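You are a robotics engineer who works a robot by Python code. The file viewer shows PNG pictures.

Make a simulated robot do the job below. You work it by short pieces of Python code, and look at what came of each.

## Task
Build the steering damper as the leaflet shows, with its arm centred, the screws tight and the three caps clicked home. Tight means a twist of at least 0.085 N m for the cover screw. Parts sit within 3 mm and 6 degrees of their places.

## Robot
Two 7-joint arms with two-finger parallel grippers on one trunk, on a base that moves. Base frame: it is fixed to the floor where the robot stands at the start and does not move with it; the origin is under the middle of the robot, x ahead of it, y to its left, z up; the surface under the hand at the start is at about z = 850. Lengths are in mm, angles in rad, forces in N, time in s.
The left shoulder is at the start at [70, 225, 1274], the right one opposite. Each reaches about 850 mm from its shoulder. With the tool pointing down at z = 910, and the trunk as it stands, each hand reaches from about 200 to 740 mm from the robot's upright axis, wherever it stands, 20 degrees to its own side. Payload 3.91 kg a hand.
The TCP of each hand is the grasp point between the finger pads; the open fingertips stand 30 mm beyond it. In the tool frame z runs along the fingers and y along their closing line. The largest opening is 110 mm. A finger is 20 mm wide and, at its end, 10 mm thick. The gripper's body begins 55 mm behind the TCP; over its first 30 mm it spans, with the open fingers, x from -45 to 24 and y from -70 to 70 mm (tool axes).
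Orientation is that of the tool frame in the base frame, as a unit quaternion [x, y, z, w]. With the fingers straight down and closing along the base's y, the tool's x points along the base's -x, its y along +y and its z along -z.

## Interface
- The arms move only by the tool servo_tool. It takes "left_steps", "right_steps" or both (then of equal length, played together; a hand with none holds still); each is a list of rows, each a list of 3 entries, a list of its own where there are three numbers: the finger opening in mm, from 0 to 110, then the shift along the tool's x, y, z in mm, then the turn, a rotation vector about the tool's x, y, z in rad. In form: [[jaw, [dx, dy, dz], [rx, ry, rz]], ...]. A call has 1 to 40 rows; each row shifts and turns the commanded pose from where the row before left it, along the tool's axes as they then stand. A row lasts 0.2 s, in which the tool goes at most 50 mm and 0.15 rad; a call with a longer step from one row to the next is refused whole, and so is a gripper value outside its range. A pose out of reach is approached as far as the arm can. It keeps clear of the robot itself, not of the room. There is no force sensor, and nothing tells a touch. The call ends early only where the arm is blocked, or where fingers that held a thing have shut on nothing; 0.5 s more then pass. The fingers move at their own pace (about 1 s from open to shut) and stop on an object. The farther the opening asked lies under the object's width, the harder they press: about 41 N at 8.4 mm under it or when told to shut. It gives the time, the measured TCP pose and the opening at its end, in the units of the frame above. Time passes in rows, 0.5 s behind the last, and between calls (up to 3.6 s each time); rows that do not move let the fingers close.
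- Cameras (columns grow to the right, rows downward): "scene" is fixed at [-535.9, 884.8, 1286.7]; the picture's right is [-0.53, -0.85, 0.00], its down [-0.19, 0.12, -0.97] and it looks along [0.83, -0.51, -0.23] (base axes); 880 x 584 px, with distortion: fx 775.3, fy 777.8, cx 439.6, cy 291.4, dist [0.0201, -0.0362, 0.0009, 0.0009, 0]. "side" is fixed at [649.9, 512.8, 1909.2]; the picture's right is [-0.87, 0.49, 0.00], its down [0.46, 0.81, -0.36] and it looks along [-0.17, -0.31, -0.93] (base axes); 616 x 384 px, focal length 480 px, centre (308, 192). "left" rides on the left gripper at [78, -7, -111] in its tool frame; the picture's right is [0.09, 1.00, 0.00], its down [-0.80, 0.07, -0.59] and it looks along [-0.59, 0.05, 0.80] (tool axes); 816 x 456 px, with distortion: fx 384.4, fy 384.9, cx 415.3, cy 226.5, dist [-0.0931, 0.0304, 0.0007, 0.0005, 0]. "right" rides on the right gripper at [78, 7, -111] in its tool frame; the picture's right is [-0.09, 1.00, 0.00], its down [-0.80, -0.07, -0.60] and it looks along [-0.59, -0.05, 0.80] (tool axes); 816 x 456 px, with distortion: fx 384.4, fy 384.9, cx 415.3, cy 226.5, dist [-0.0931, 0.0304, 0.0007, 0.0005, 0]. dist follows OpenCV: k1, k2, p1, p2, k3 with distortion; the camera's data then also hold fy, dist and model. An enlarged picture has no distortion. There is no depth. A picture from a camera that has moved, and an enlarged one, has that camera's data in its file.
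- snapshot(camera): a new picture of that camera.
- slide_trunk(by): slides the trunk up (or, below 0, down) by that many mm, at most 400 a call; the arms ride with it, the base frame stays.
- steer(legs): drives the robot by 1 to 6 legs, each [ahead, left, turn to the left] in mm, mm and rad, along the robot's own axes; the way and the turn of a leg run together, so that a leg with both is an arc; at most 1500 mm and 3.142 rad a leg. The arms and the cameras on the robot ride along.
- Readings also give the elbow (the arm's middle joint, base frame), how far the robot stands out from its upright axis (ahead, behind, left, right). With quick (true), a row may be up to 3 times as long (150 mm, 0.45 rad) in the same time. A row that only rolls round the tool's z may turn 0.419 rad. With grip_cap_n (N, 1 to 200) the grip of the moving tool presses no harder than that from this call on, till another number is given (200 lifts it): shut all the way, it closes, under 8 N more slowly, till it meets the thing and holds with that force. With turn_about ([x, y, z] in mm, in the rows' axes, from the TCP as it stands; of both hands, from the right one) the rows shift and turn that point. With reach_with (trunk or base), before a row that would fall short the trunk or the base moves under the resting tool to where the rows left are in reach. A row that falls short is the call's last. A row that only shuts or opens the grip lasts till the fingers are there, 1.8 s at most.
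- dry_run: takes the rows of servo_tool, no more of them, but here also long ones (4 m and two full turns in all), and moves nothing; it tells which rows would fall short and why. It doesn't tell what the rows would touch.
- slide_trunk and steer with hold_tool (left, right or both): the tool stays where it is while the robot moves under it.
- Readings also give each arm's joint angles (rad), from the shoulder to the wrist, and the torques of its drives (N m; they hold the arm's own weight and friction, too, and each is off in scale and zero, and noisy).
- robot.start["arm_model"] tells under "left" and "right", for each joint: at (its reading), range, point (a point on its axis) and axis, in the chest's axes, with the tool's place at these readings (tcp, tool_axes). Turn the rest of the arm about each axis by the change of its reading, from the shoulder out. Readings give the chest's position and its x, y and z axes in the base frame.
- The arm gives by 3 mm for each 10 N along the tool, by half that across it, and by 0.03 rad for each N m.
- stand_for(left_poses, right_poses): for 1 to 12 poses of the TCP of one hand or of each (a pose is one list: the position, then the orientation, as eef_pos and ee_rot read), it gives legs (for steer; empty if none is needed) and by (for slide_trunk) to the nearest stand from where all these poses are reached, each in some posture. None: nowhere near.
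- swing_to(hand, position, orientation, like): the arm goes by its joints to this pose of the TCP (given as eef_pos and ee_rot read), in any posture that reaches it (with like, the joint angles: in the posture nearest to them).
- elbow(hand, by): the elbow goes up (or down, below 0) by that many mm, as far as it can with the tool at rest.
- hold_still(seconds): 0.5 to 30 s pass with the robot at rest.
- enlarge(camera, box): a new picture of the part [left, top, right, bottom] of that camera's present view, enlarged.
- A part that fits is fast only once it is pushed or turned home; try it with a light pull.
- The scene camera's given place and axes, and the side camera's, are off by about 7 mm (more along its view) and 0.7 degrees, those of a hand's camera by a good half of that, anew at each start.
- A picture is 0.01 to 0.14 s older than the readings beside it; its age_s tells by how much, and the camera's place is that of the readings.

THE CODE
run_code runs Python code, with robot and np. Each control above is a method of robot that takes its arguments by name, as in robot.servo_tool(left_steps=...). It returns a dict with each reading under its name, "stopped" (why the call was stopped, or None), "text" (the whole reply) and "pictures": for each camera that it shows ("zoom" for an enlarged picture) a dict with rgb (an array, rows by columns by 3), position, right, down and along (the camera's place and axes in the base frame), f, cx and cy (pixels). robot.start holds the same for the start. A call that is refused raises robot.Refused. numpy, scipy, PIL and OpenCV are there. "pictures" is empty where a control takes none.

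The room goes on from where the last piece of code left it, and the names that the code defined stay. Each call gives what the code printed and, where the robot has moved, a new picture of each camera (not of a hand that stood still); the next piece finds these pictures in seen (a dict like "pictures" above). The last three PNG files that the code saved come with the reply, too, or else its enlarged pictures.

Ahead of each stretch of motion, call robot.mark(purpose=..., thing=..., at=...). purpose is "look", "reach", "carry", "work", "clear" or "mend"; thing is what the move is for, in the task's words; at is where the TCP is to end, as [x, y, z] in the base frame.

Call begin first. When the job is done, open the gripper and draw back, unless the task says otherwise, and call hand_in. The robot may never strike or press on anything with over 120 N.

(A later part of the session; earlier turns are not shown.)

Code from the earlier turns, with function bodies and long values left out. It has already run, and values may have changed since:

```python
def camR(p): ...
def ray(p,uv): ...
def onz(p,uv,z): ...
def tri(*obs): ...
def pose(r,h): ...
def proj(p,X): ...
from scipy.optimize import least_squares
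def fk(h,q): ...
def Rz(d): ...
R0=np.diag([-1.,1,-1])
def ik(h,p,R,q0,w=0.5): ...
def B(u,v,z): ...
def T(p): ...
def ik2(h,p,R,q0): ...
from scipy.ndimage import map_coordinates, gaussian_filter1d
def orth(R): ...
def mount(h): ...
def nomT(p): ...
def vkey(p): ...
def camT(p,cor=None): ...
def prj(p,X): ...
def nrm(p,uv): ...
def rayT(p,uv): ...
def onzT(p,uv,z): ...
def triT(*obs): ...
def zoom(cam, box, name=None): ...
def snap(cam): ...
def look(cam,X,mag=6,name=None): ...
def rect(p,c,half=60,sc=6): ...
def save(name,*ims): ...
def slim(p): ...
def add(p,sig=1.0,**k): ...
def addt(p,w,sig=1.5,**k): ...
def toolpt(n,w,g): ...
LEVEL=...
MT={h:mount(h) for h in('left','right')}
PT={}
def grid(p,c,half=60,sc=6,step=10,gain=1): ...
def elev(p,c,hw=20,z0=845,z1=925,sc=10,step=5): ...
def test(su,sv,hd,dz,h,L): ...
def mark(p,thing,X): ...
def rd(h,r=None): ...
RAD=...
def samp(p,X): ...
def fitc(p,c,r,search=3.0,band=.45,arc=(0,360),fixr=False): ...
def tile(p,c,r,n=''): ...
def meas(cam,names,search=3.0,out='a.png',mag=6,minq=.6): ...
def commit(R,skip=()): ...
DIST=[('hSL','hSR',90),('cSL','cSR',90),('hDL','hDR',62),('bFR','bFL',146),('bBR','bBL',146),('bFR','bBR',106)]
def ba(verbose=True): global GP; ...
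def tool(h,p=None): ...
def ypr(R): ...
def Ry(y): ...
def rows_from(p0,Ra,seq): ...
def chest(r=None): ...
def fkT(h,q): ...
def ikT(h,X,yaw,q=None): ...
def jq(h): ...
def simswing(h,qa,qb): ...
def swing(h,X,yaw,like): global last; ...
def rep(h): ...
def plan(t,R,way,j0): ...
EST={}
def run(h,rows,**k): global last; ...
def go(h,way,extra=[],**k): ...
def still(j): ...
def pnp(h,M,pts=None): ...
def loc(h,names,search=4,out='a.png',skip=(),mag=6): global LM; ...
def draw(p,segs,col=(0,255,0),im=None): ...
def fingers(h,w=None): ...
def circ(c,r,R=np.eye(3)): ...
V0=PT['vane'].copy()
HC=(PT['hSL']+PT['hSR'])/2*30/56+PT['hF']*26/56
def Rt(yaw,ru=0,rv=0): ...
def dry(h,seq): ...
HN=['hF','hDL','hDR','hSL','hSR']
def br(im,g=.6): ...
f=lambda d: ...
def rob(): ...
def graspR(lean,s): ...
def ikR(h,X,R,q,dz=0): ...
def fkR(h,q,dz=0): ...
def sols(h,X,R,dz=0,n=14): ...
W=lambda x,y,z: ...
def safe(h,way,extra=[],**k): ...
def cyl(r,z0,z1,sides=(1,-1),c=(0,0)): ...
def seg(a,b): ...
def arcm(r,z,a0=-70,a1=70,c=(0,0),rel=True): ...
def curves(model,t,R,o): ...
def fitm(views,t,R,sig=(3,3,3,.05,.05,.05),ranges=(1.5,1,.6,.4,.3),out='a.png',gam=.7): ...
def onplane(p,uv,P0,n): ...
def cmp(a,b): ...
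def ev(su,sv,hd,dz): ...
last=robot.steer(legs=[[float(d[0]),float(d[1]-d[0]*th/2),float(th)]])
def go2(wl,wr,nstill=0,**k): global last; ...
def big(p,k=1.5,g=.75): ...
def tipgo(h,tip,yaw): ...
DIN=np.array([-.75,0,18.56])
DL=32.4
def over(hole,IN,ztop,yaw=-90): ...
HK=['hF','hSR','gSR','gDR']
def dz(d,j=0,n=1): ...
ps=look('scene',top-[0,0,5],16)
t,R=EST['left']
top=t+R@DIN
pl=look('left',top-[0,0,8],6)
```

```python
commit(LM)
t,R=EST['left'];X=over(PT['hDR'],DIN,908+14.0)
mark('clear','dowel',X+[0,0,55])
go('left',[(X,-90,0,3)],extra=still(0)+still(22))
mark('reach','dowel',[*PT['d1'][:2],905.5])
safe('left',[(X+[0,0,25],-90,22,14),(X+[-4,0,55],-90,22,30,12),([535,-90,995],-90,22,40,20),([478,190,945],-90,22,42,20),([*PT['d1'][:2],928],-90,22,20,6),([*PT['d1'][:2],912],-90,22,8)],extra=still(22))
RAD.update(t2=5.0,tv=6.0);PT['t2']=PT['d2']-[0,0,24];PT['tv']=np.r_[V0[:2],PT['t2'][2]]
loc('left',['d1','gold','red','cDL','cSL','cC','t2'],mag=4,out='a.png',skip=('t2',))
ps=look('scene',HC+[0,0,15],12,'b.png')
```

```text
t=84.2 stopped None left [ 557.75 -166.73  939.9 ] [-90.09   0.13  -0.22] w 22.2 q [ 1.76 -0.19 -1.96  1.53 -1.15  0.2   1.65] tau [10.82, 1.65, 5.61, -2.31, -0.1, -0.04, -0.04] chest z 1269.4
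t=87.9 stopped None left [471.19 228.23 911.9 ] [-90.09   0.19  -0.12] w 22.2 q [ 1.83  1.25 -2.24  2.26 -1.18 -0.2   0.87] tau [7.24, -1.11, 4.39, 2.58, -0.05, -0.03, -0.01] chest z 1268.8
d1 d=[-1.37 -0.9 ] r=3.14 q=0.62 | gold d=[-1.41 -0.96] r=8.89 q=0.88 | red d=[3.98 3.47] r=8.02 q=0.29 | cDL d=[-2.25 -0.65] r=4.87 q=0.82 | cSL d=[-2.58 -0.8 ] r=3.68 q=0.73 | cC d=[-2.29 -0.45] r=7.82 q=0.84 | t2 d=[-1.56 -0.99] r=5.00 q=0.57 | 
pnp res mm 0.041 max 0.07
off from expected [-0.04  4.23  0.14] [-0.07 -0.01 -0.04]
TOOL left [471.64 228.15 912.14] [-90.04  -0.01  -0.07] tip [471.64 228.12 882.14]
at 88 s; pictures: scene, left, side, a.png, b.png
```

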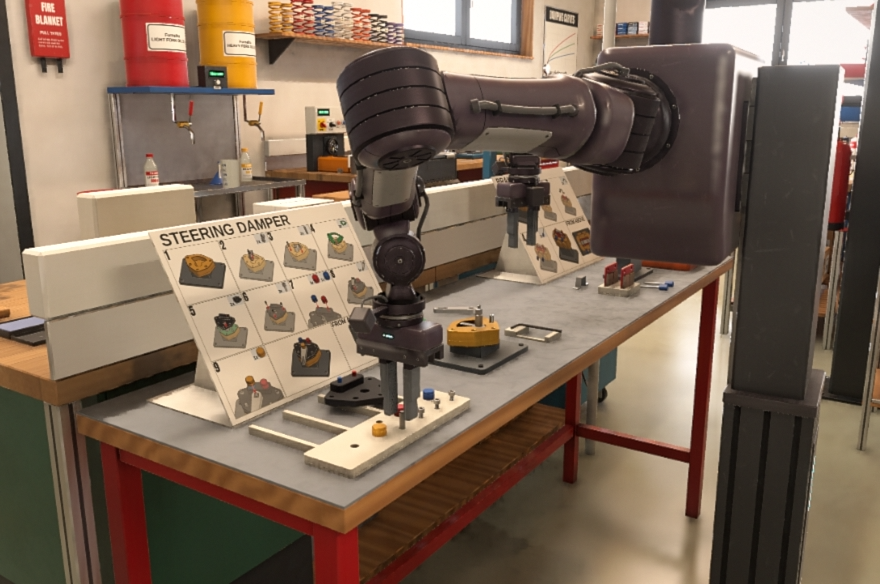

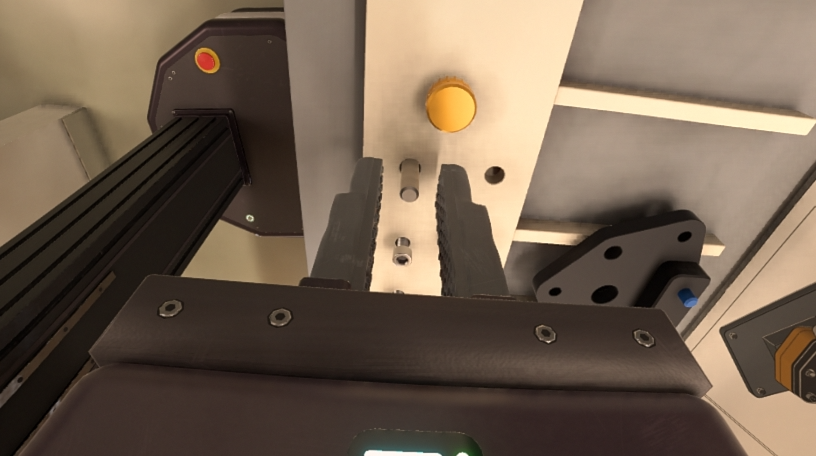

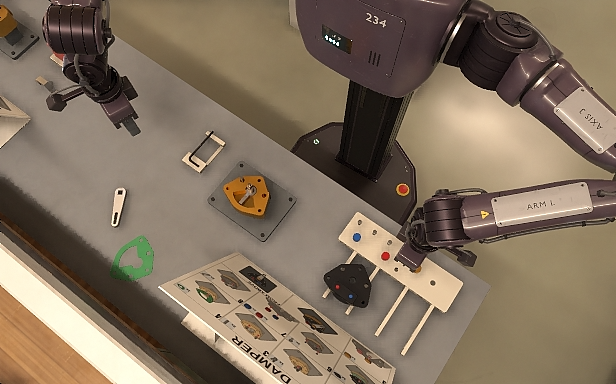

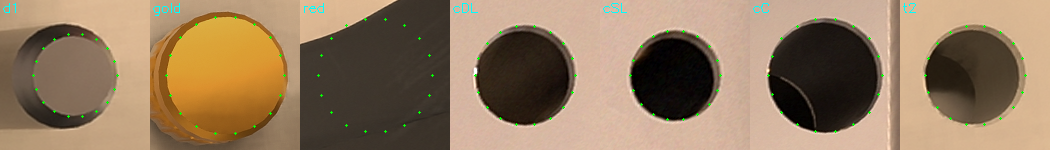

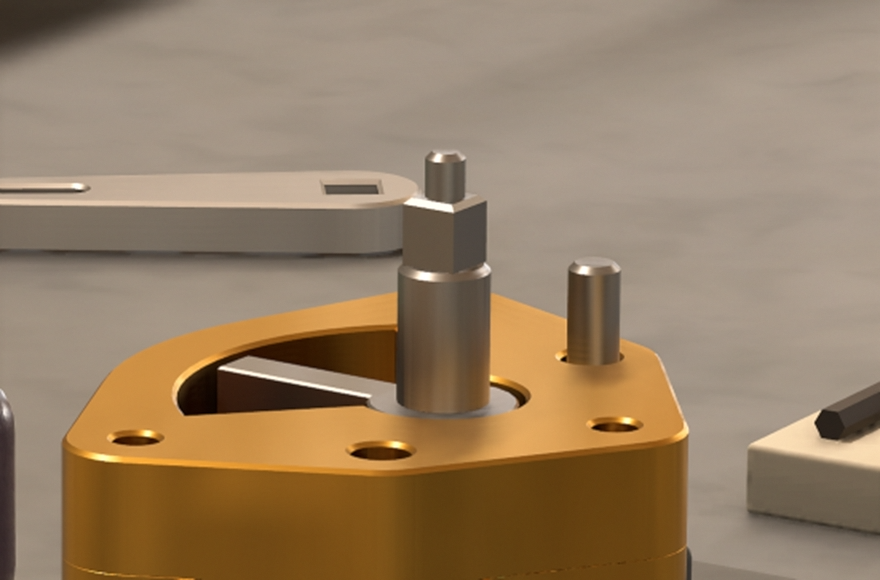

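```python
go('left',[([*PT['d1'][:2],905.5],-90,22,5)],extra=still(0))
loc('left',['gold','cDL','cSL','cC','cF'],mag=4,out=None)
t,R=EST['left'];c=PT['d1'].copy();c[0]=t[0];pl=look('left',c,6);c,r,q=fitc(pl,c,3.0,1.2);DIN=R.T@(c-t);print(DIN,r,q,c-PT['d1']);save('c.png',tile(pl,c,r))
assert 5.5<last['left_gripper_width']<8.5
G=over(PT['hDL'],DIN,0);G[2]=0
mark('carry','dowel',G+[0,0,941])
safe('left',[(t+[0,0,14],-90,0,7),(t+[8,-12,48],-90,0,25,15),([545,-50,978],-90,0,40,20),(G+[0,0,976],-90,0,25,8),(G+[0,0,965],-90,0,8)],extra=still(0)*2)
loc('left',['hF','hSL','hSR','gSR','gDR'],mag=4,out='a.png')
t,R=EST['left'];top=t+R@DIN;print(top-PT['hDL'])
ps=look('scene',top-[0,0,28],16);save('b.png',draw(ps,curves([cyl(4,-31.4,-1)],top,R@R0,camT(ps)[0])))
```

```text
t=90.3 stopped None left [472.04 221.99 903.3 ] [-89.99   0.16   0.03] w 6.6 q [ 1.74  1.23 -2.18  2.25 -1.18 -0.23  0.88] tau [6.62, -1.62, 4.32, 1.69, 0.14, 0.03, -0.07] chest z 1268.8
gold d=[ 0.22 -1.46] r=8.94 q=1.00 | cDL d=[ 0.08 -1.3 ] r=4.92 q=0.83 | cSL d=[-0.15 -1.3 ] r=3.70 q=0.64 | cC d=[ 0.17 -1.28] r=7.87 q=0.68 | cF d=[ 0.21 -1.34] r=3.70 q=0.79 | 
pnp res mm 0.028 max 0.07
off from expected [-0.07 -2.   -0.54] [ 0.07  0.2  -0.01]
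TOOL left [471.6  221.92 904.96] [-90.01   0.2    0.07] tip [471.5  221.96 874.96]
[ 1.19 -0.1  18.4 ] 2.9989249333681927 0.8222222222222222 [-0.24 -0.79  0.  ]
t=94.5 stopped None left [ 556.04 -107.95  965.3 ] [-89.99  -0.15  -0.45] w 6.6 q [ 1.8   0.02 -1.92  1.74 -1.19  0.17  1.63] tau [11.12, 1.25, 5.24, -2.07, -0.03, 0.0, -0.02] chest z 1269.0
hF d=[-0.56 -0.31] r=4.31 q=0.36 | hSL d=[-1.22 -0.41] r=4.22 q=0.94 | hSR d=[3.89 3.72] r=4.24 q=0.26 | gSR d=[-2.8  -0.55] r=3.94 q=0.30 | gDR d=[-3.51  0.71] r=4.79 q=0.74 | 
pnp res mm 0.004 max 0.01
off from expected [-0.5  -1.08  1.23] [-0.49 -0.21 -0.03]
TOOL left [ 556.73 -107.13  966.23] [-90.03  -0.21  -0.49] tip [ 556.85 -107.38  936.23]
[-0.43 -1.24 39.82]
at 95 s; pictures: scene, left, side, c.png, a.png, b.png
```

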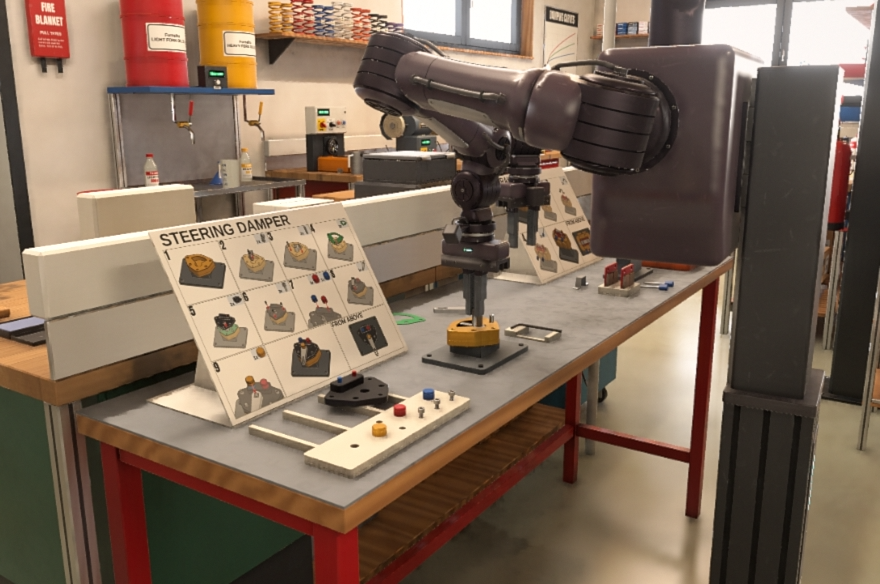

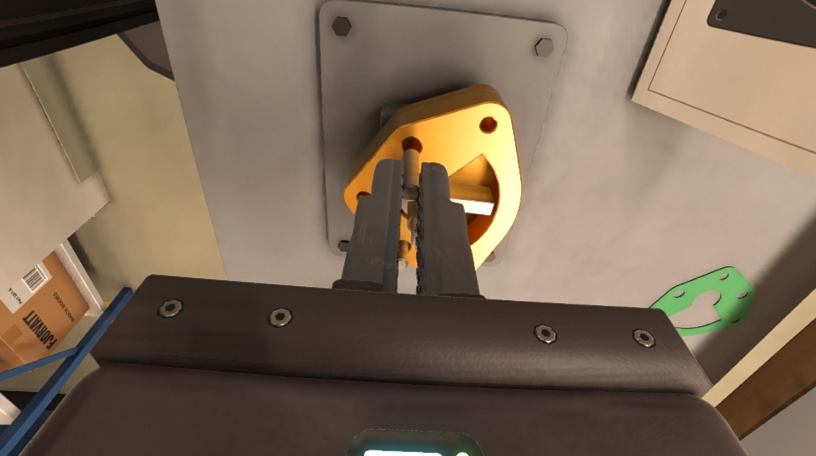

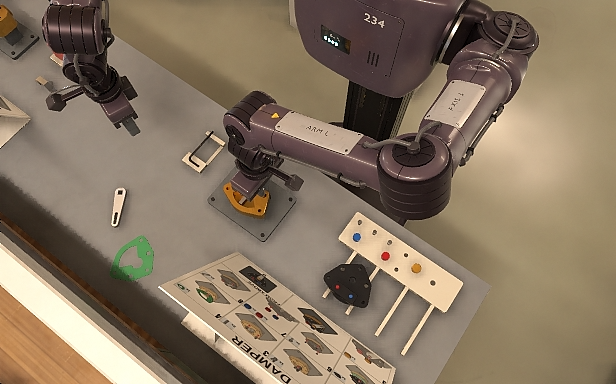

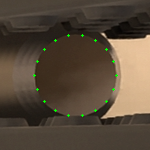

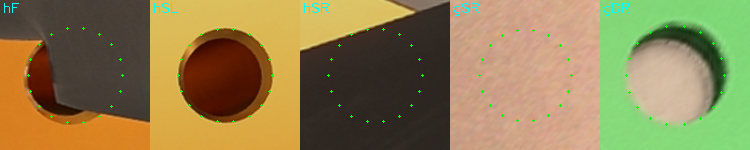

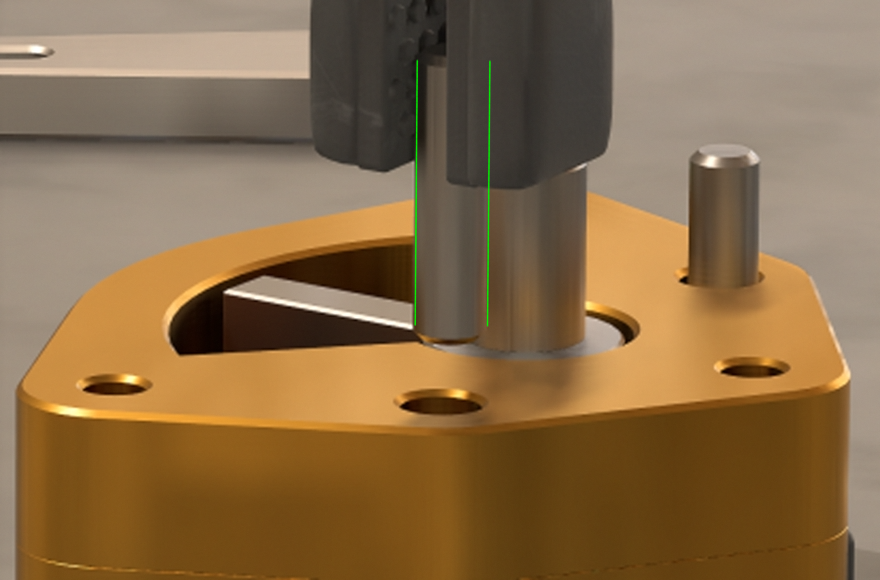

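```python
def fithex(p,c,af,search=3,phis=np.arange(0,60,4)):
    c=np.array(c,float);k=np.repeat(np.arange(6),9)*np.pi/3;s=np.tile(np.linspace(-.38,.38,9),6)*af*.577
    def geo(ph,af): N=np.c_[np.cos(k+ph),np.sin(k+ph),0*k];return N*af/2+s[:,None]*np.c_[-N[:,1],N[:,0],0*k],N
    g=np.arange(-search,search+.01,.2);G=np.array([(a,b,0) for a in g for b in g]);best=(-1,)
    for ph in np.radians(phis):
        Q,N=geo(ph,af);sc=np.sqrt(np.linalg.norm(samp(p,c+G[:,None]+Q+N*.25)[0]-samp(p,c+G[:,None]+Q-N*.25)[0],axis=-1)).sum(1)
        if sc.max()>best[0]: best=(sc.max(),ph,c+G[sc.argmax()])
    _,ph,c=best
    for it in range(2):
        Q,N=geo(ph,af);t=np.arange(-.7,.7,.02);I,ok=samp(p,c+Q[:,None]+N[:,None]*t[None,:,None])
        gg=np.linalg.norm(gaussian_filter1d(I,4,axis=1,order=1),axis=-1)*(abs(t)<=.4);j=gg.argmax(1);m=ok.all(1)&(abs(t[j])<.37);E=c+Q+N*t[j][:,None]
        if m.sum()<10: return c,af,0,0
        r=least_squares(lambda x:((E[:,0]-x[0])*np.cos(k+x[2])+(E[:,1]-x[1])*np.sin(k+x[2])-x[3]/2)[m],[c[0],c[1],ph,af],loss='cauchy',f_scale=.06);c=np.r_[r.x[:2],c[2]];ph,af=r.x[2:]
    return c,af,(abs(r.fun)<.1).sum()/54,np.degrees(ph)%60
for n in('bFL','bBL'):
    for af in (7.4,7.8,8.2): c,a_,q,ph=fithex(look('left',PT[n],5),PT[n],af,1.5);print(n,c-PT[n],a_,q,ph)
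X=over(PT['hDL'],DIN,908+14.5-3)
mark('carry','dowel',X+[0,0,3])
safe('left',[(over(PT['hDL'],DIN,908+DL+2.5),-90,0,2.5),(X,-90,0,3.5)],extra=still(0)*2)
loc('left',['hF','hSL','gDR'],mag=4,out=None)
t,R=EST['left'];top=t+R@DIN;print(top-PT['hDL'])
pl=look('left',top-[0,0,8],6);ps=look('scene',top-[0,0,5],16)
save('b.png',*[draw(p,curves([cyl(4,-14,-1),arcm(3,0,0,350)],top,R@R0,camT(p)[0])) for p in(big(pl,1),ps)])
```

```text
bFL [1.39 0.72 0.  ] 7.657926351917049 0.48148148148148145 30.015249842530057
bFL [1.03 0.51 0.  ] 8.052936933065533 0.5185185185185185 29.908586406091757
bFL [0.67 0.31 0.  ] 8.490727667943354 0.5925925925925926 30.26739953585296
bBL [-1.41  0.85  0.  ] 6.899763478815213 0.5185185185185185 30.105753643746855
bBL [-0.46  0.29  0.  ] 7.915579978766496 0.5370370370370371 29.303977239235945
bBL [-0.14  0.09  0.  ] 8.276858612702194 0.48148148148148145 30.47742434282254
t=97.0 stopped None left [ 557.86 -105.92  940.8 ] [-89.99   0.23  -0.28] w 6.6 q [ 1.75  0.01 -1.96  1.7  -1.16  0.13  1.61] tau [9.57, 0.92, 2.19, -2.04, -1.16, -0.11, -0.02] chest z 1267.7
hF d=[0.44 1.11] r=4.20 q=0.41 | hSL d=[-0.97 -0.28] r=4.20 q=0.91 | gDR d=[-3.88  1.35] r=4.78 q=0.70 | 
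pnp res mm 0.005 max 0.01
off from expected [0.29 0.69 3.33] [-0.24  0.04 -0.04]
TOOL left [ 557.52 -105.35  941.22] [-90.04   0.04  -0.24] tip [ 557.5  -105.47  911.22]
[ 0.28  0.62 14.82]
at 97 s; pictures: scene, left, side, b.png
```

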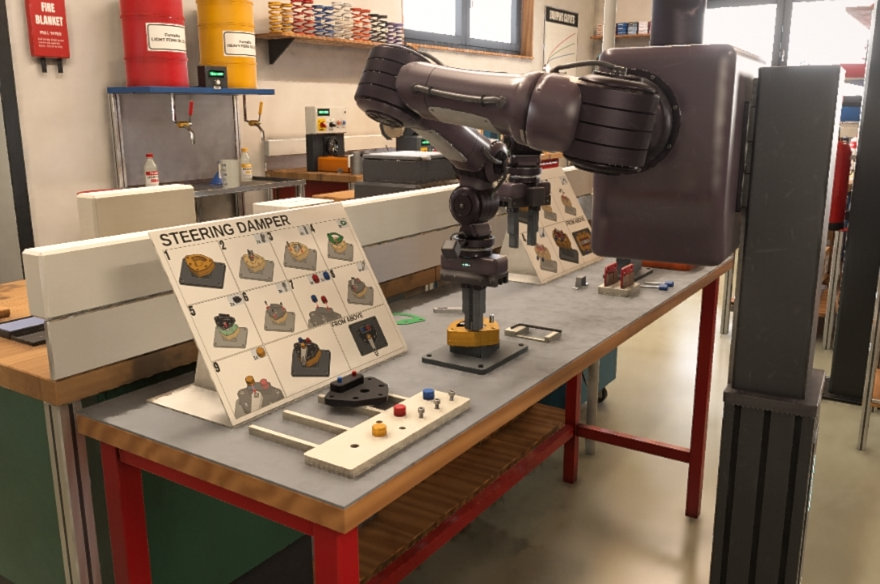

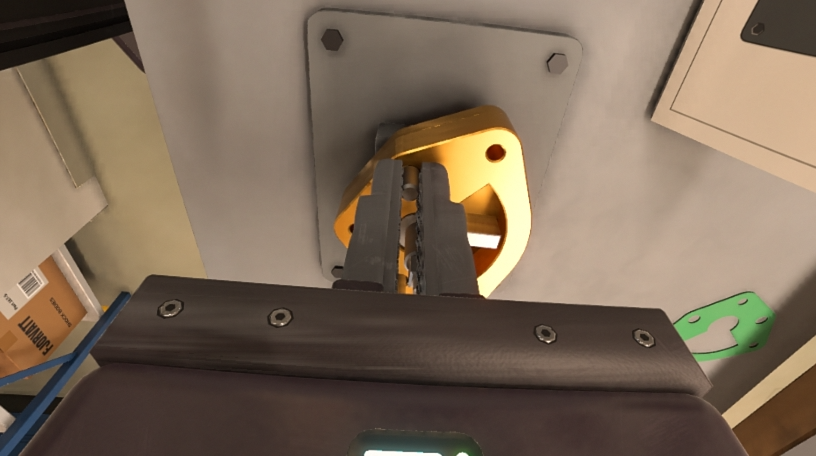

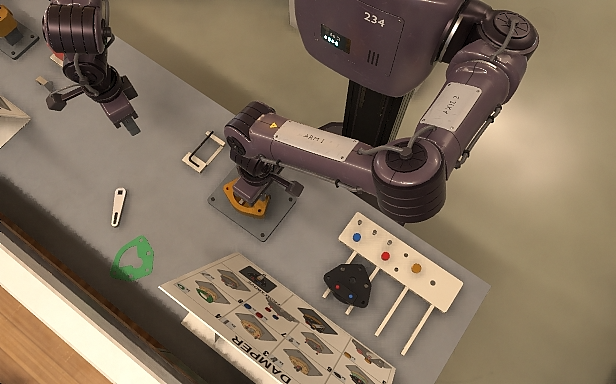

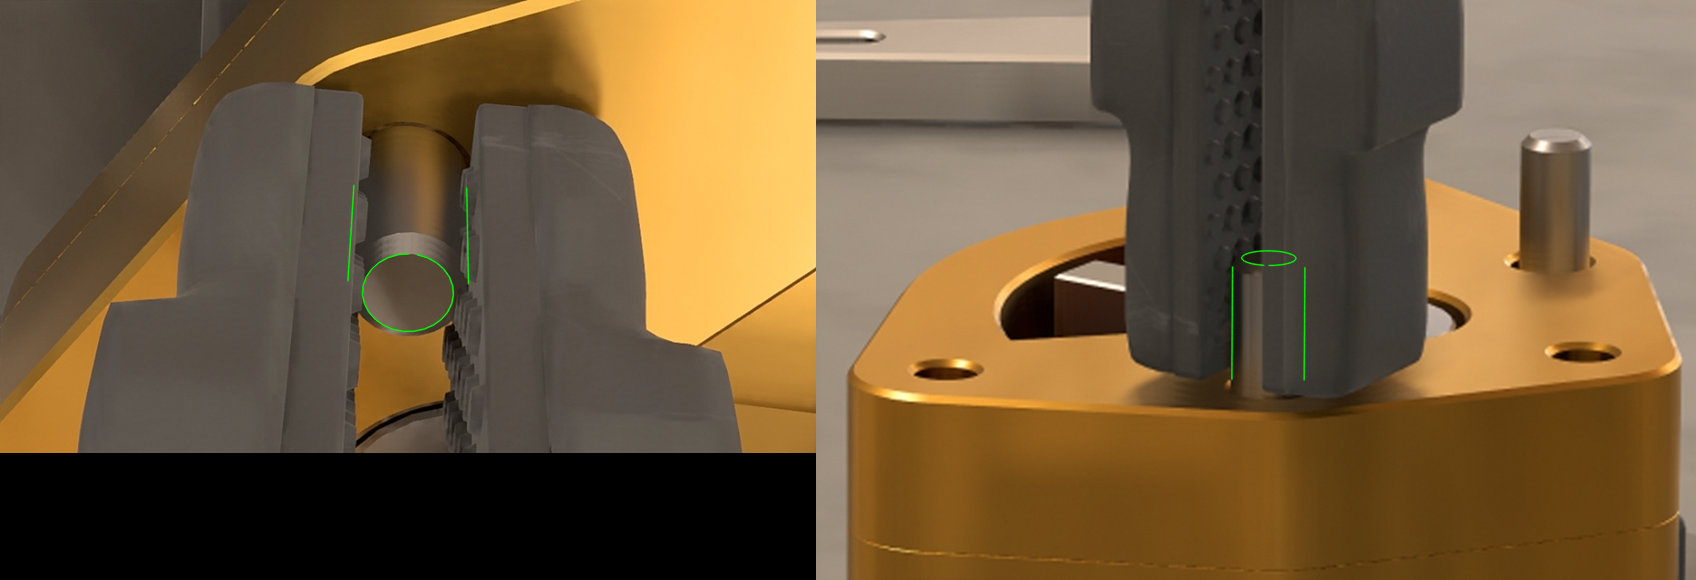

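```python
LOC={'F':(-30,0),'DL':(-8,31),'DR':(-8,-31),'SL':(26,45),'SR':(26,-45)}
def fit2d(D):
    A=np.array([LOC[k] for k in D],float);Bq=np.array([D[k][:2] for k in D]);a,b=A-A.mean(0),Bq-Bq.mean(0)
    th=np.degrees(np.arctan2((a[:,0]*b[:,1]-a[:,1]*b[:,0]).sum(),(a*b).sum()));c=Bq.mean(0)-Rz(th)[:2,:2]@A.mean(0);return np.r_[c,np.mean([D[k][2] for k in D])],th
gc,gth=fit2d({'SR':PT['gSR'],'DR':PT['gDR']});print(gc,gth)
for k in('F','DL','SL'): PT['g'+k]=gc+Rz(gth)@np.r_[LOC[k],0]
GN=['gF','gDL','gDR','gSL','gSR'];LEVEL.append(GN)
commit(meas('side',GN,2,None,8))
t,R=EST['left']
mark('clear','dowel',t+[0,30,50])
run('left',[[0.,[-.8,-.2,-2.5],[0,0,0]]]+still(22))
CB=(PT['cB']+PT['cR'])/2
safe('left',[(t+[0,0,24],-90,22,14,8),(t+[3,30,48],-90,44,30)])
GY=gth+90-360;GG=gc+Rz(gth)@[5.5,0,0]
mark('reach','gasket',[*GG[:2],880])
go2([([*CB[:2],965],-90,44,35,15),([*CB[:2],935],-90,44,15)],[([740,-335,1000],-290,106,40,20),([*GG[:2],935],GY,106,30,10),([*GG[:2],895],GY,106,14)],2)
loc('right',GN,mag=4,out='a.png',search=5)
```

```text
[ 836.92 -252.44  851.87] -87.1309129899507
gF d=[ 0.   -0.08] r=3.86 q=0.63 | gDL d=[-0.26 -0.01] r=4.86 q=0.43 | gDR d=[-0.02 -0.09] r=4.92 q=0.62 | gSL d=[-0.25  0.03] r=3.93 q=0.69 | gSR d=[-0.16 -0.12] r=3.86 q=0.62 | 
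t=98.1 stopped None left [ 558.05 -104.8   938.8 ] [-89.9    0.21   0.54] w 22.4 q [ 1.75  0.   -1.96  1.7  -1.17  0.13  1.61] tau [11.83, 0.57, 5.29, -1.86, -0.14, -0.06, 0.03] chest z 1267.7
t=99.4 stopped None left [560.07 -77.18 988.4 ] [-89.9    0.15   0.45] w 44.4 q [ 1.86  0.11 -1.91  1.81 -1.22  0.2   1.61] tau [11.03, 0.78, 5.07, -2.85, -0.11, -0.01, -0.1] chest z 1268.1
t=105.3 stopped None left [624.18 158.09 933.6 ] [-89.9    0.15   0.45] w 44.4 q [ 1.88  0.67 -2.21  1.81 -1.09  0.12  1.02] tau [11.27, -1.1, 5.32, -1.56, -0.15, -0.01, 0.0] chest z 1269.0
t=105.3 stopped None right [ 840.45 -258.6   893.9 ] [2.98 0.18 0.27] w 106.5 q [ 1.49  0.17 -2.08  0.47 -1.23  0.42  1.99] tau [20.92, 0.14, 3.45, -2.96, 0.04, -0.05, 0.06] chest z 1269.0
gF d=[ 0.33 -0.1 ] r=3.84 q=0.82 | gDL d=[0.28 0.02] r=4.85 q=0.79 | gDR d=[ 0.41 -0.15] r=4.92 q=0.87 | gSL d=[0.28 0.09] r=3.90 q=0.64 | gSR d=[0.46 0.01] r=3.92 q=0.69 | 
pnp res mm 0.025 max 0.07
off from expected [ 2.13 -0.23  1.01] [0.39 0.19 0.13]
TOOL right [ 839.32 -258.16  896.01] [3.   0.19 0.39] tip [ 839.22 -257.96  866.01]
at 105 s; pictures: scene, right, left, side, a.png
```

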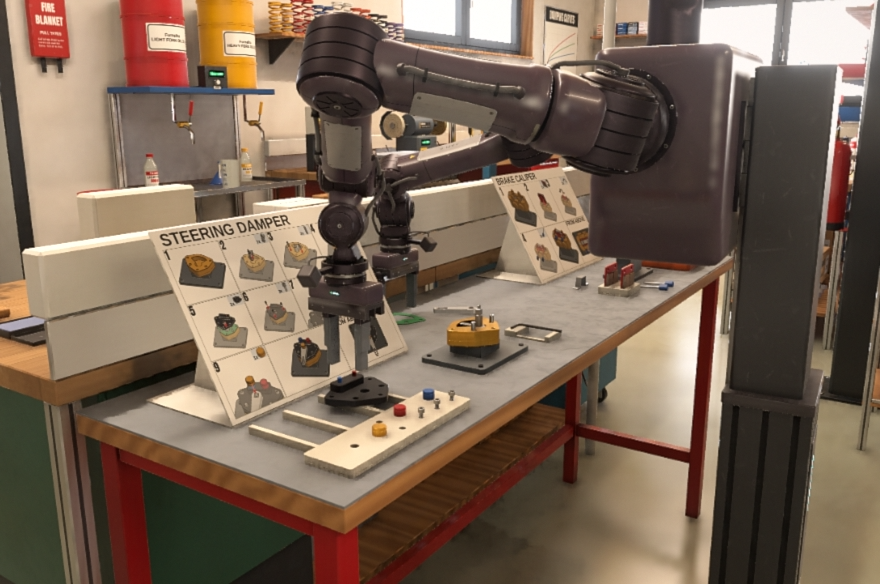

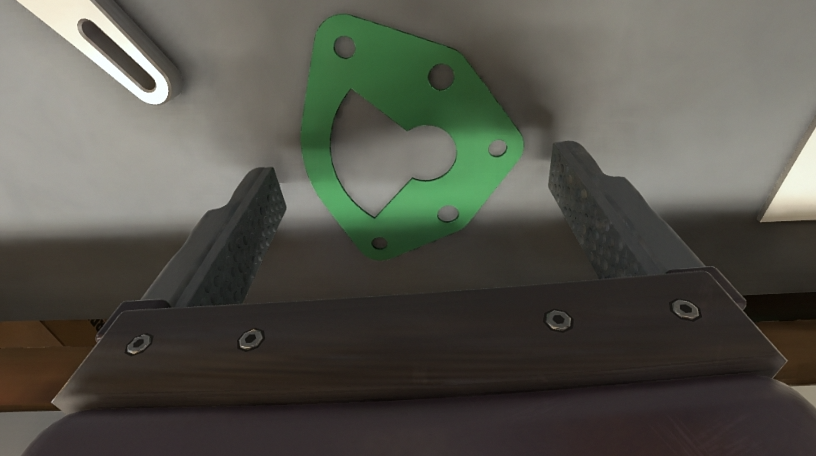

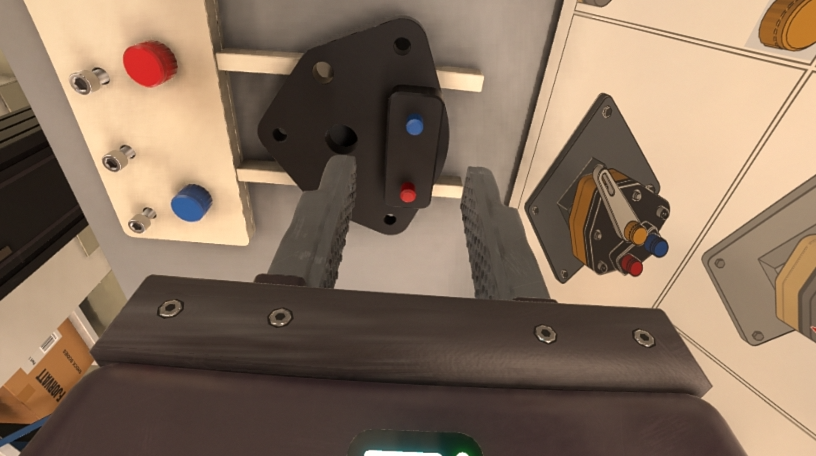

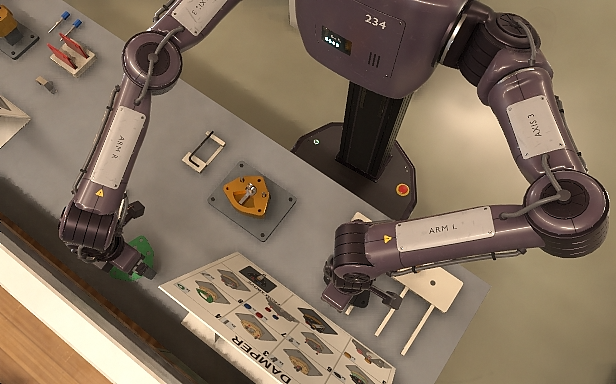

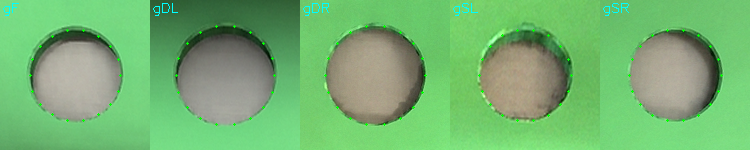

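```python
import time;t0_=time.time()
commit(LM);loc('left',['red','blue','cF','cDL','cSL','cSR','cB','cR'],mag=4,out=None);commit(LM)
DIST+= [('gSL','gSR',90)]
ba(False);print(time.time()-t0_)
for n in HN+GN+['cC','cB','cR','s1','s2','s3','red','blue','gold']: print(n,PT[n],end='; ')
HC,hth=fit2d({k:PT['h'+k] for k in LOC});CC,cth=fit2d({k:PT['c'+k] for k in LOC});gc,gth=fit2d({k:PT['g'+k] for k in('F','SL','SR','DR')});PT['gDL']=gc+Rz(gth)@np.r_[LOC['DL'],0]
print('\n',HC,hth,CC,cth,gc,gth)
for h in MT: EST[h]=tool(h);print(h,EST[h][0],ypr(EST[h][1]))
pa=look('right',gc+Rz(gth)@[-38,0,0],5);pb=look('right',gc+Rz(gth)@[50,0,0],5)
save('a.png',grid(pa,gc+Rz(gth)@[-41,0,0],10,20,1),grid(pb,gc+Rz(gth)@[52,0,0],10,20,1))
ps=look('scene',gc+Rz(gth)@[45,-20,8],13);save('b.png',draw(ps,fingers('right')+[circ(PT['gSR'],3.9),circ(PT['gSR'],11),circ(PT['gSR']-[0,0,1.5],11)]))
```

```text
red d=[-0.77 -1.08] r=7.98 q=0.76 | blue d=[-0.79 -1.11] r=7.96 q=0.82 | cF d=[-0.64 -0.91] r=3.45 q=0.86 | cDL d=[-0.72 -1.01] r=4.67 q=0.89 | cSL d=[-0.95 -1.14] r=3.76 q=0.74 | cSR d=[-0.98 -0.99] r=3.67 q=0.52 | cB d=[-1.52 -1.38] r=2.70 q=0.37 | cR d=[-0.96 -1.2 ] r=2.69 q=0.54 | 
pnp res mm 0.066 max 0.1
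off from expected [-0.27 -1.6   0.07] [ 0.48  0.04 -0.05]
TOOL left [623.55 157.47 935.07] [-90.05   0.04   0.48] tip [623.53 157.72 905.07]
rms 0.35 tool rms 0.5 GP [  0.31   0.5   23.12 -63.96  25.1   45.71]
left [ 1.58 -2.36 -0.53] [-0.06  0.26 -0.34]
right [0.06 0.07 9.52] [0.42 0.22 0.33]
scene [ 7.73 -1.01  7.31] [-0.26 -0.27 -0.07]
side [-2.02 -1.88 -1.71] [ 0.11  0.2  -0.47]
13.445917129516602
hF [ 534.52 -136.36  908.36]; hDL [ 556.48 -105.33  908.37]; hDR [ 556.57 -167.33  908.38]; hSL [590.43 -91.26 908.36]; hSR [ 590.59 -181.26  908.38]; gF [ 834.73 -222.73  851.87]; gDL [ 867.48 -242.89  851.87]; gDR [ 804.86 -246.34  851.86]; gSL [ 882.45 -276.35  851.87]; gSR [ 792.58 -280.96  851.88]; cC [588.88 158.56 871.9 ]; cB [622.97 175.57 891.83]; cR [622.99 141.57 891.85]; s1 [470.94  98.57 877.13]; s2 [470.83 138.48 877.13]; s3 [470.87 178.34 877.14]; red [501.63 187.57 876.09]; blue [503.38 112.61 876.08]; gold [484.28 257.19 875.35]; 
 [ 564.52 -136.31  908.37] 0.09753338461754595 [588.88 158.57 871.89] 0.054467894090383 [ 836.22 -252.7   851.87] -87.08085220788045
left [622.85 156.73 934.88] [-90.09   0.16   0.45]
right [ 838.91 -258.44  895.56] [3.06 0.2  0.41]
at 105 s; pictures: a.png, b.png
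```

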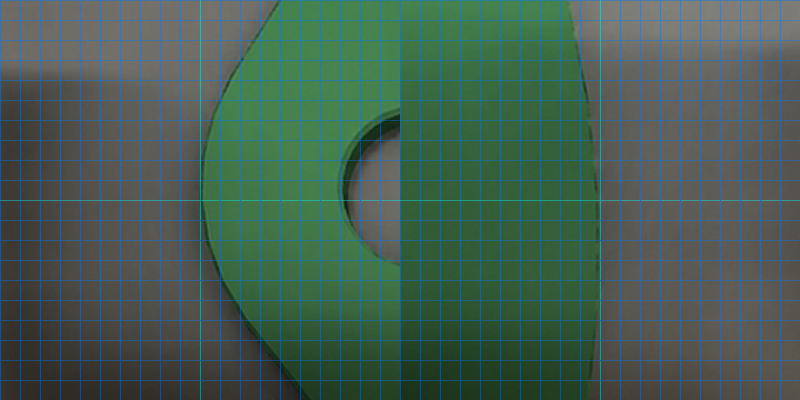

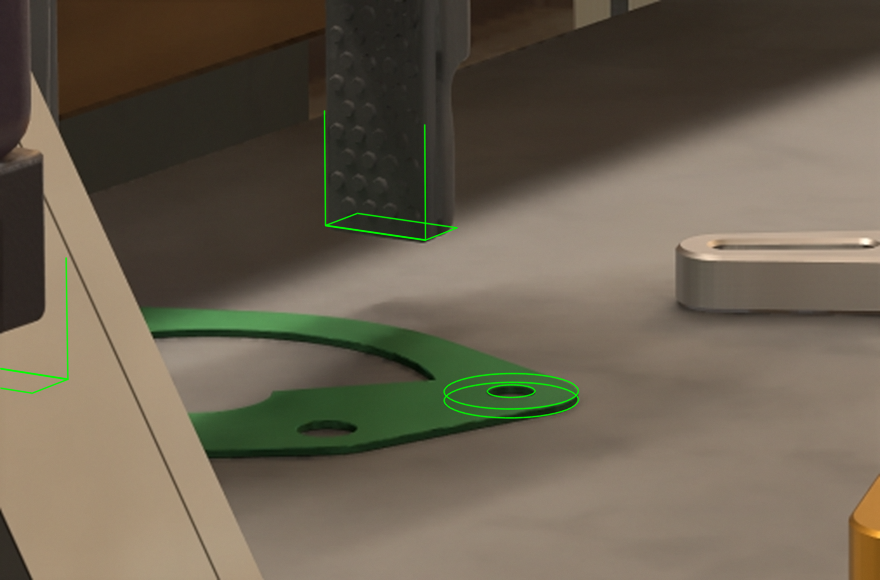

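```python
GY=gth+90-360;GG=gc+Rz(gth)@[5.5,0,0]
mark('reach','gasket',[*GG[:2],880.5])
safe('right',[([*GG[:2],885],GY,100,4),([*GG[:2],879.6],GY,100,2)],extra=still(100)*2)
loc('right',GN,mag=4,out=None,search=4)
t,R=EST['right'];print([(t+R@[0,s*47,30])[2] for s in(1,-1)])
ps=look('scene',gc+Rz(gth)@[50,0,4],26);save('b.png',draw(big(ps,1,.55),fingers('right')))
```

```text
t=107.0 stopped None right [ 836.89 -257.72  879.6 ] [ 2.98 -0.09 -0.13] w 100.2 q [ 1.45  0.15 -2.09  0.44 -1.21  0.42  1.99] tau [18.06, -0.05, 2.23, -3.16, 0.36, -0.19, 0.03] chest z 1268.1
gF d=[0.87 0.52] r=3.86 q=0.77 | gDL d=[0.96 0.56] r=4.86 q=0.76 | gDR d=[0.86 0.42] r=4.93 q=0.88 | gSL d=[1.06 0.5 ] r=3.88 q=0.80 | gSR d=[0.91 0.31] r=3.96 q=0.83 | 
pnp res mm 0.011 max 0.02
off from expected [ 0.22 -0.41  1.63] [-0.02  0.01  0.06]
TOOL right [ 836.71 -258.61  881.23] [ 2.98  0.01 -0.02] tip [ 836.71 -258.62  851.23]
[np.float64(851.2148055469385), np.float64(851.2390428226913)]
at 107 s; pictures: scene, right, side, b.png
```

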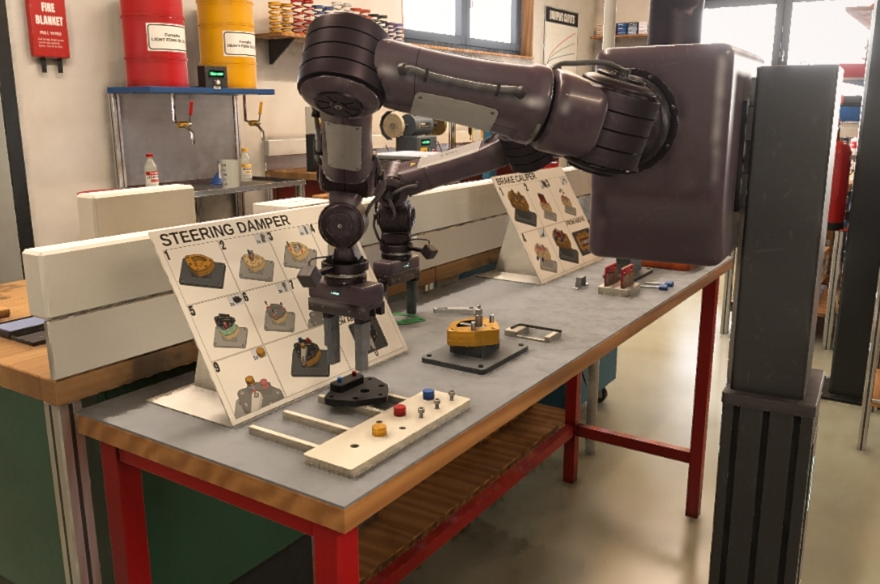

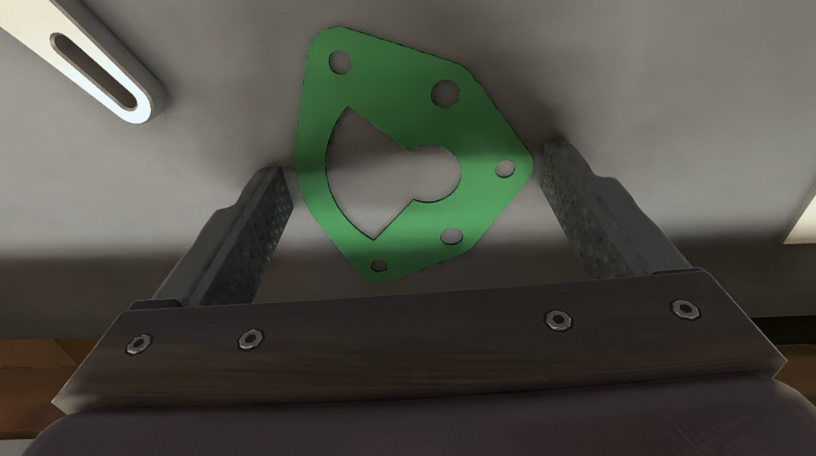

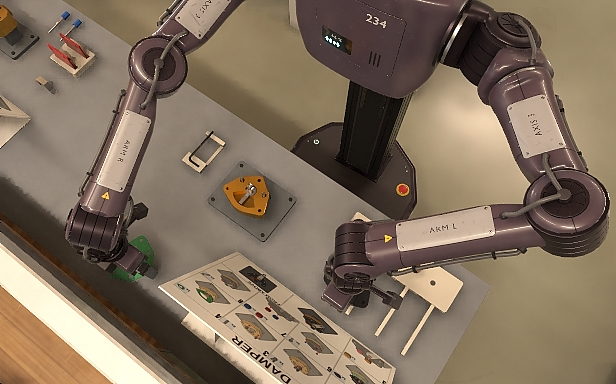

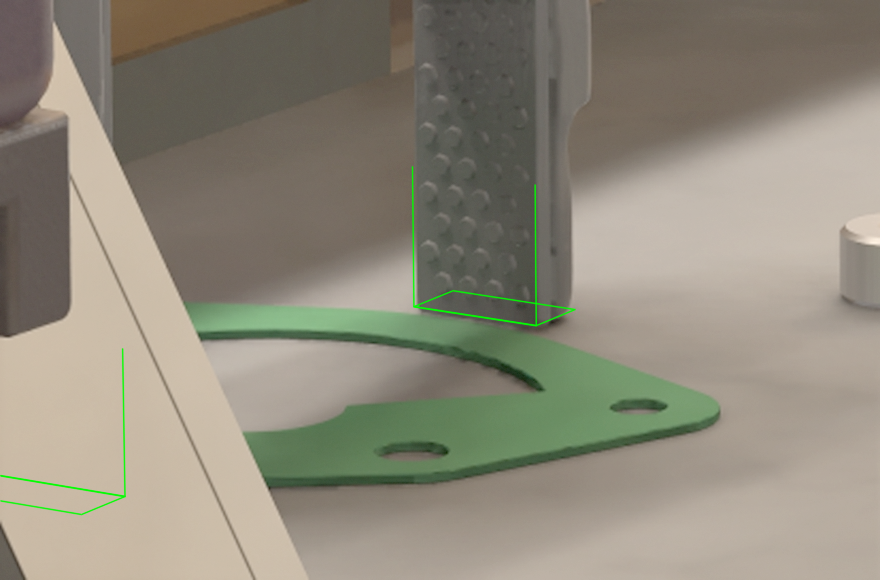

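```python
run('right',dz(1.2,100)+still(0)+still(0),grip_cap_n=12)
pl=look('right',gc,2.2,'c.png')
loc('right',GN,mag=4,out=None,search=4)
t,R=EST['right'];print([(t+R@[0,s*47,30])[2] for s in(1,-1)])
ps=look('scene',gc+Rz(gth)@[50,0,4],26);save('b.png',draw(big(ps,1,.55),fingers('right')))
```

```text
t=108.9 stopped None right [ 837.25 -257.88  879.6 ] [ 2.87 -0.09 -0.13] w 92.4 q [ 1.45  0.15 -2.09  0.43 -1.21  0.42  1.99] tau [16.41, -0.24, 2.32, -2.24, 0.2, -0.01, 0.04] chest z 1268.1
gF d=[ 0.89 -0.29] r=3.86 q=0.79 | gDL d=[ 0.97 -0.28] r=4.87 q=0.74 | gDR d=[ 0.84 -0.34] r=4.93 q=0.87 | gSL d=[ 1.04 -0.34] r=3.88 q=0.87 | gSR d=[ 0.91 -0.46] r=3.97 q=0.81 | 
pnp res mm 0.015 max 0.03
off from expected [ 0.3   0.52 -0.03] [ 0.02 -0.03  0.01]
TOOL right [ 837.02 -258.09  881.19] [ 2.99 -0.02  0.01] tip [ 837.03 -258.09  851.19]
[np.float64(851.1991512435943), np.float64(851.1855706319216)]
at 109 s; pictures: scene, right, side, c.png, b.png
```

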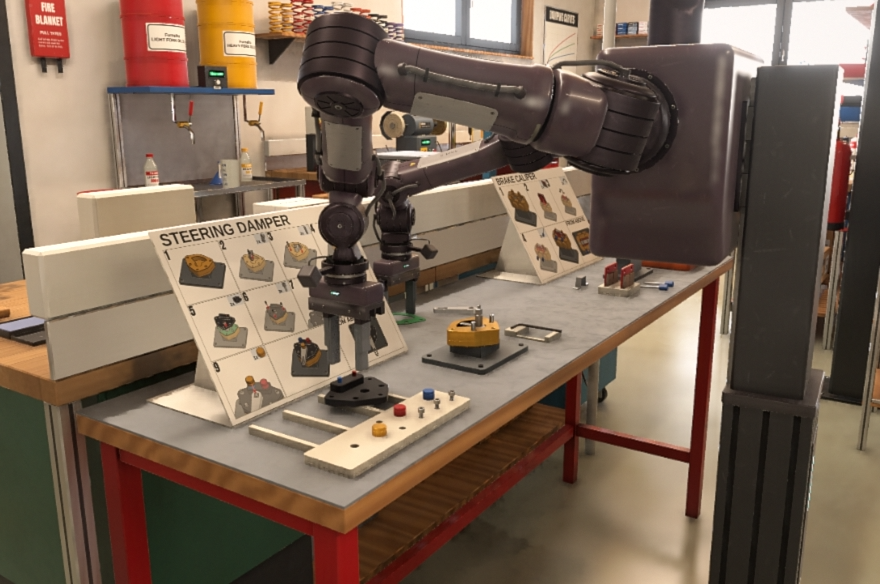

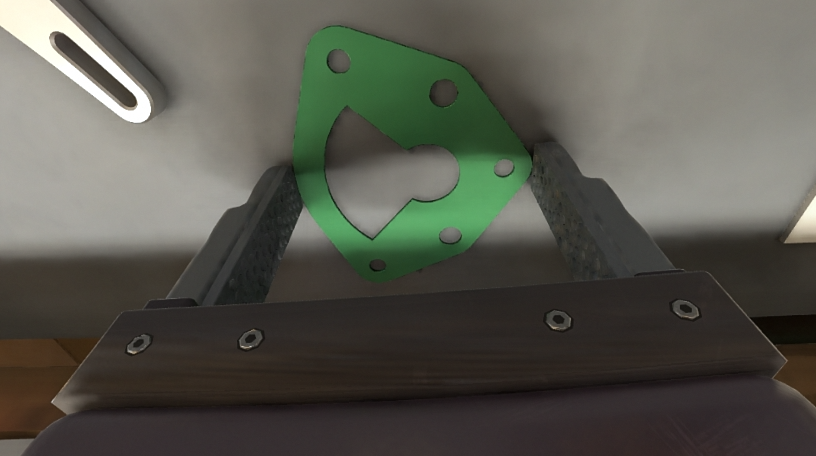

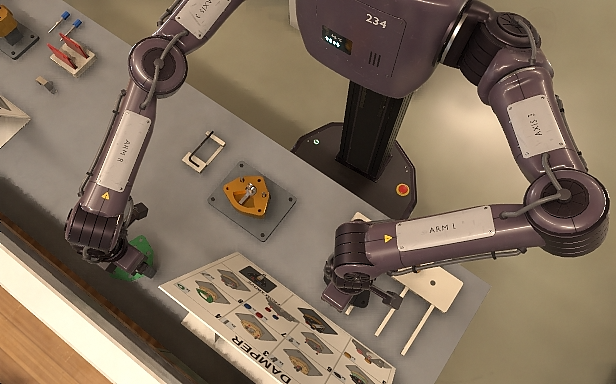

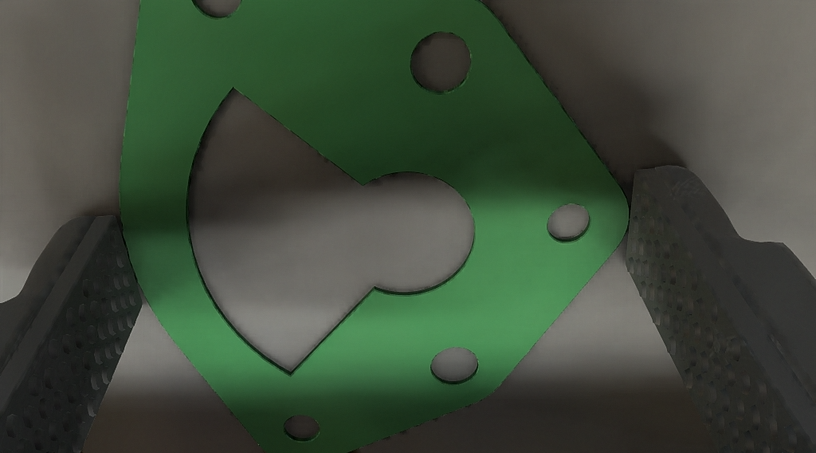

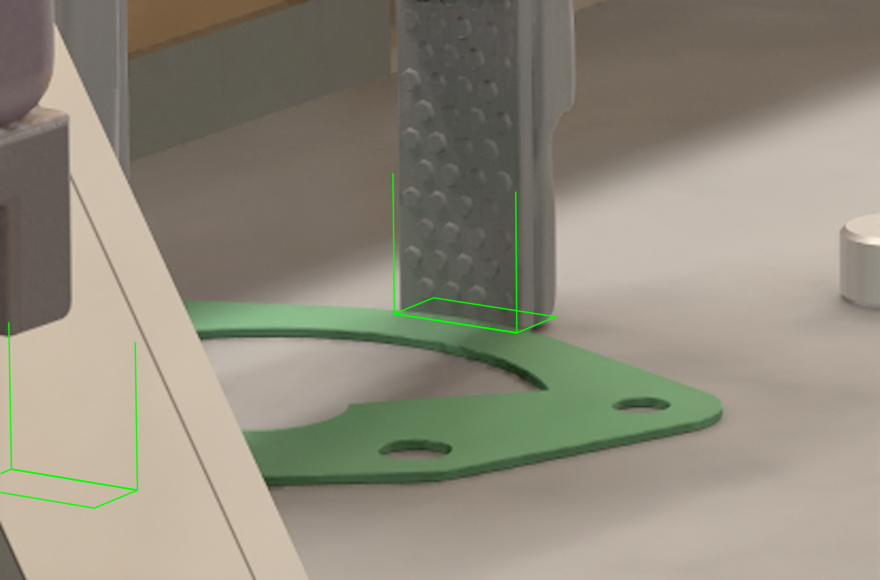

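```python
t,R=EST['right'];GINt,GINR=R.T@(gc-t),R.T@Rz(gth);print(GINt)
RPg=Rz(hth)@GINR.T;XPg=HC+[0,0,1]-RPg@GINt
mark('carry','gasket',XPg)
EST['right']=(t-[0,0,2.5],R)
go('right',[(t+[0,0,12],R,0,4)])
def inhand(h,Pt,PR,pre,keys,out='a.png',mag=4,search=2):
    t,R=tool(h);o={};tl=[]
    for k in keys:
        X=t+R@(Pt+PR@np.r_[LOC[k],0]);p=look(h,X,mag);c,r,q=fitc(p,X,RAD[pre+k],search);o[k]=c;tl.append(tile(p,c,r,k));print(k,(c-X)[:2],'%.2f %.2f'%(r,q),end=' | ')
    print();save(out,*tl);return o
inhand('right',GINt,GINR,'g',LOC);
```

```text
[ 0.53  5.42 29.32]
t=110.7 stopped None right [ 835.17 -258.57  888.7 ] [ 2.87 -0.09 -0.13] w 92.2 q [ 1.49  0.21 -2.03  0.55 -1.23  0.35  2.01] tau [20.81, -0.2, 3.85, -3.24, 0.02, 0.04, 0.04] chest z 1268.0
F [0.04 0.  ] 3.84 1.00 | DL [0.01 0.01] 4.84 0.98 | DR [-0.2  0. ] 4.74 0.80 | SL [-0.02  0.02] 3.86 0.83 | SR [ 0.03 -0.04] 3.96 0.83 |
at 111 s; pictures: scene, right, side, a.png
```

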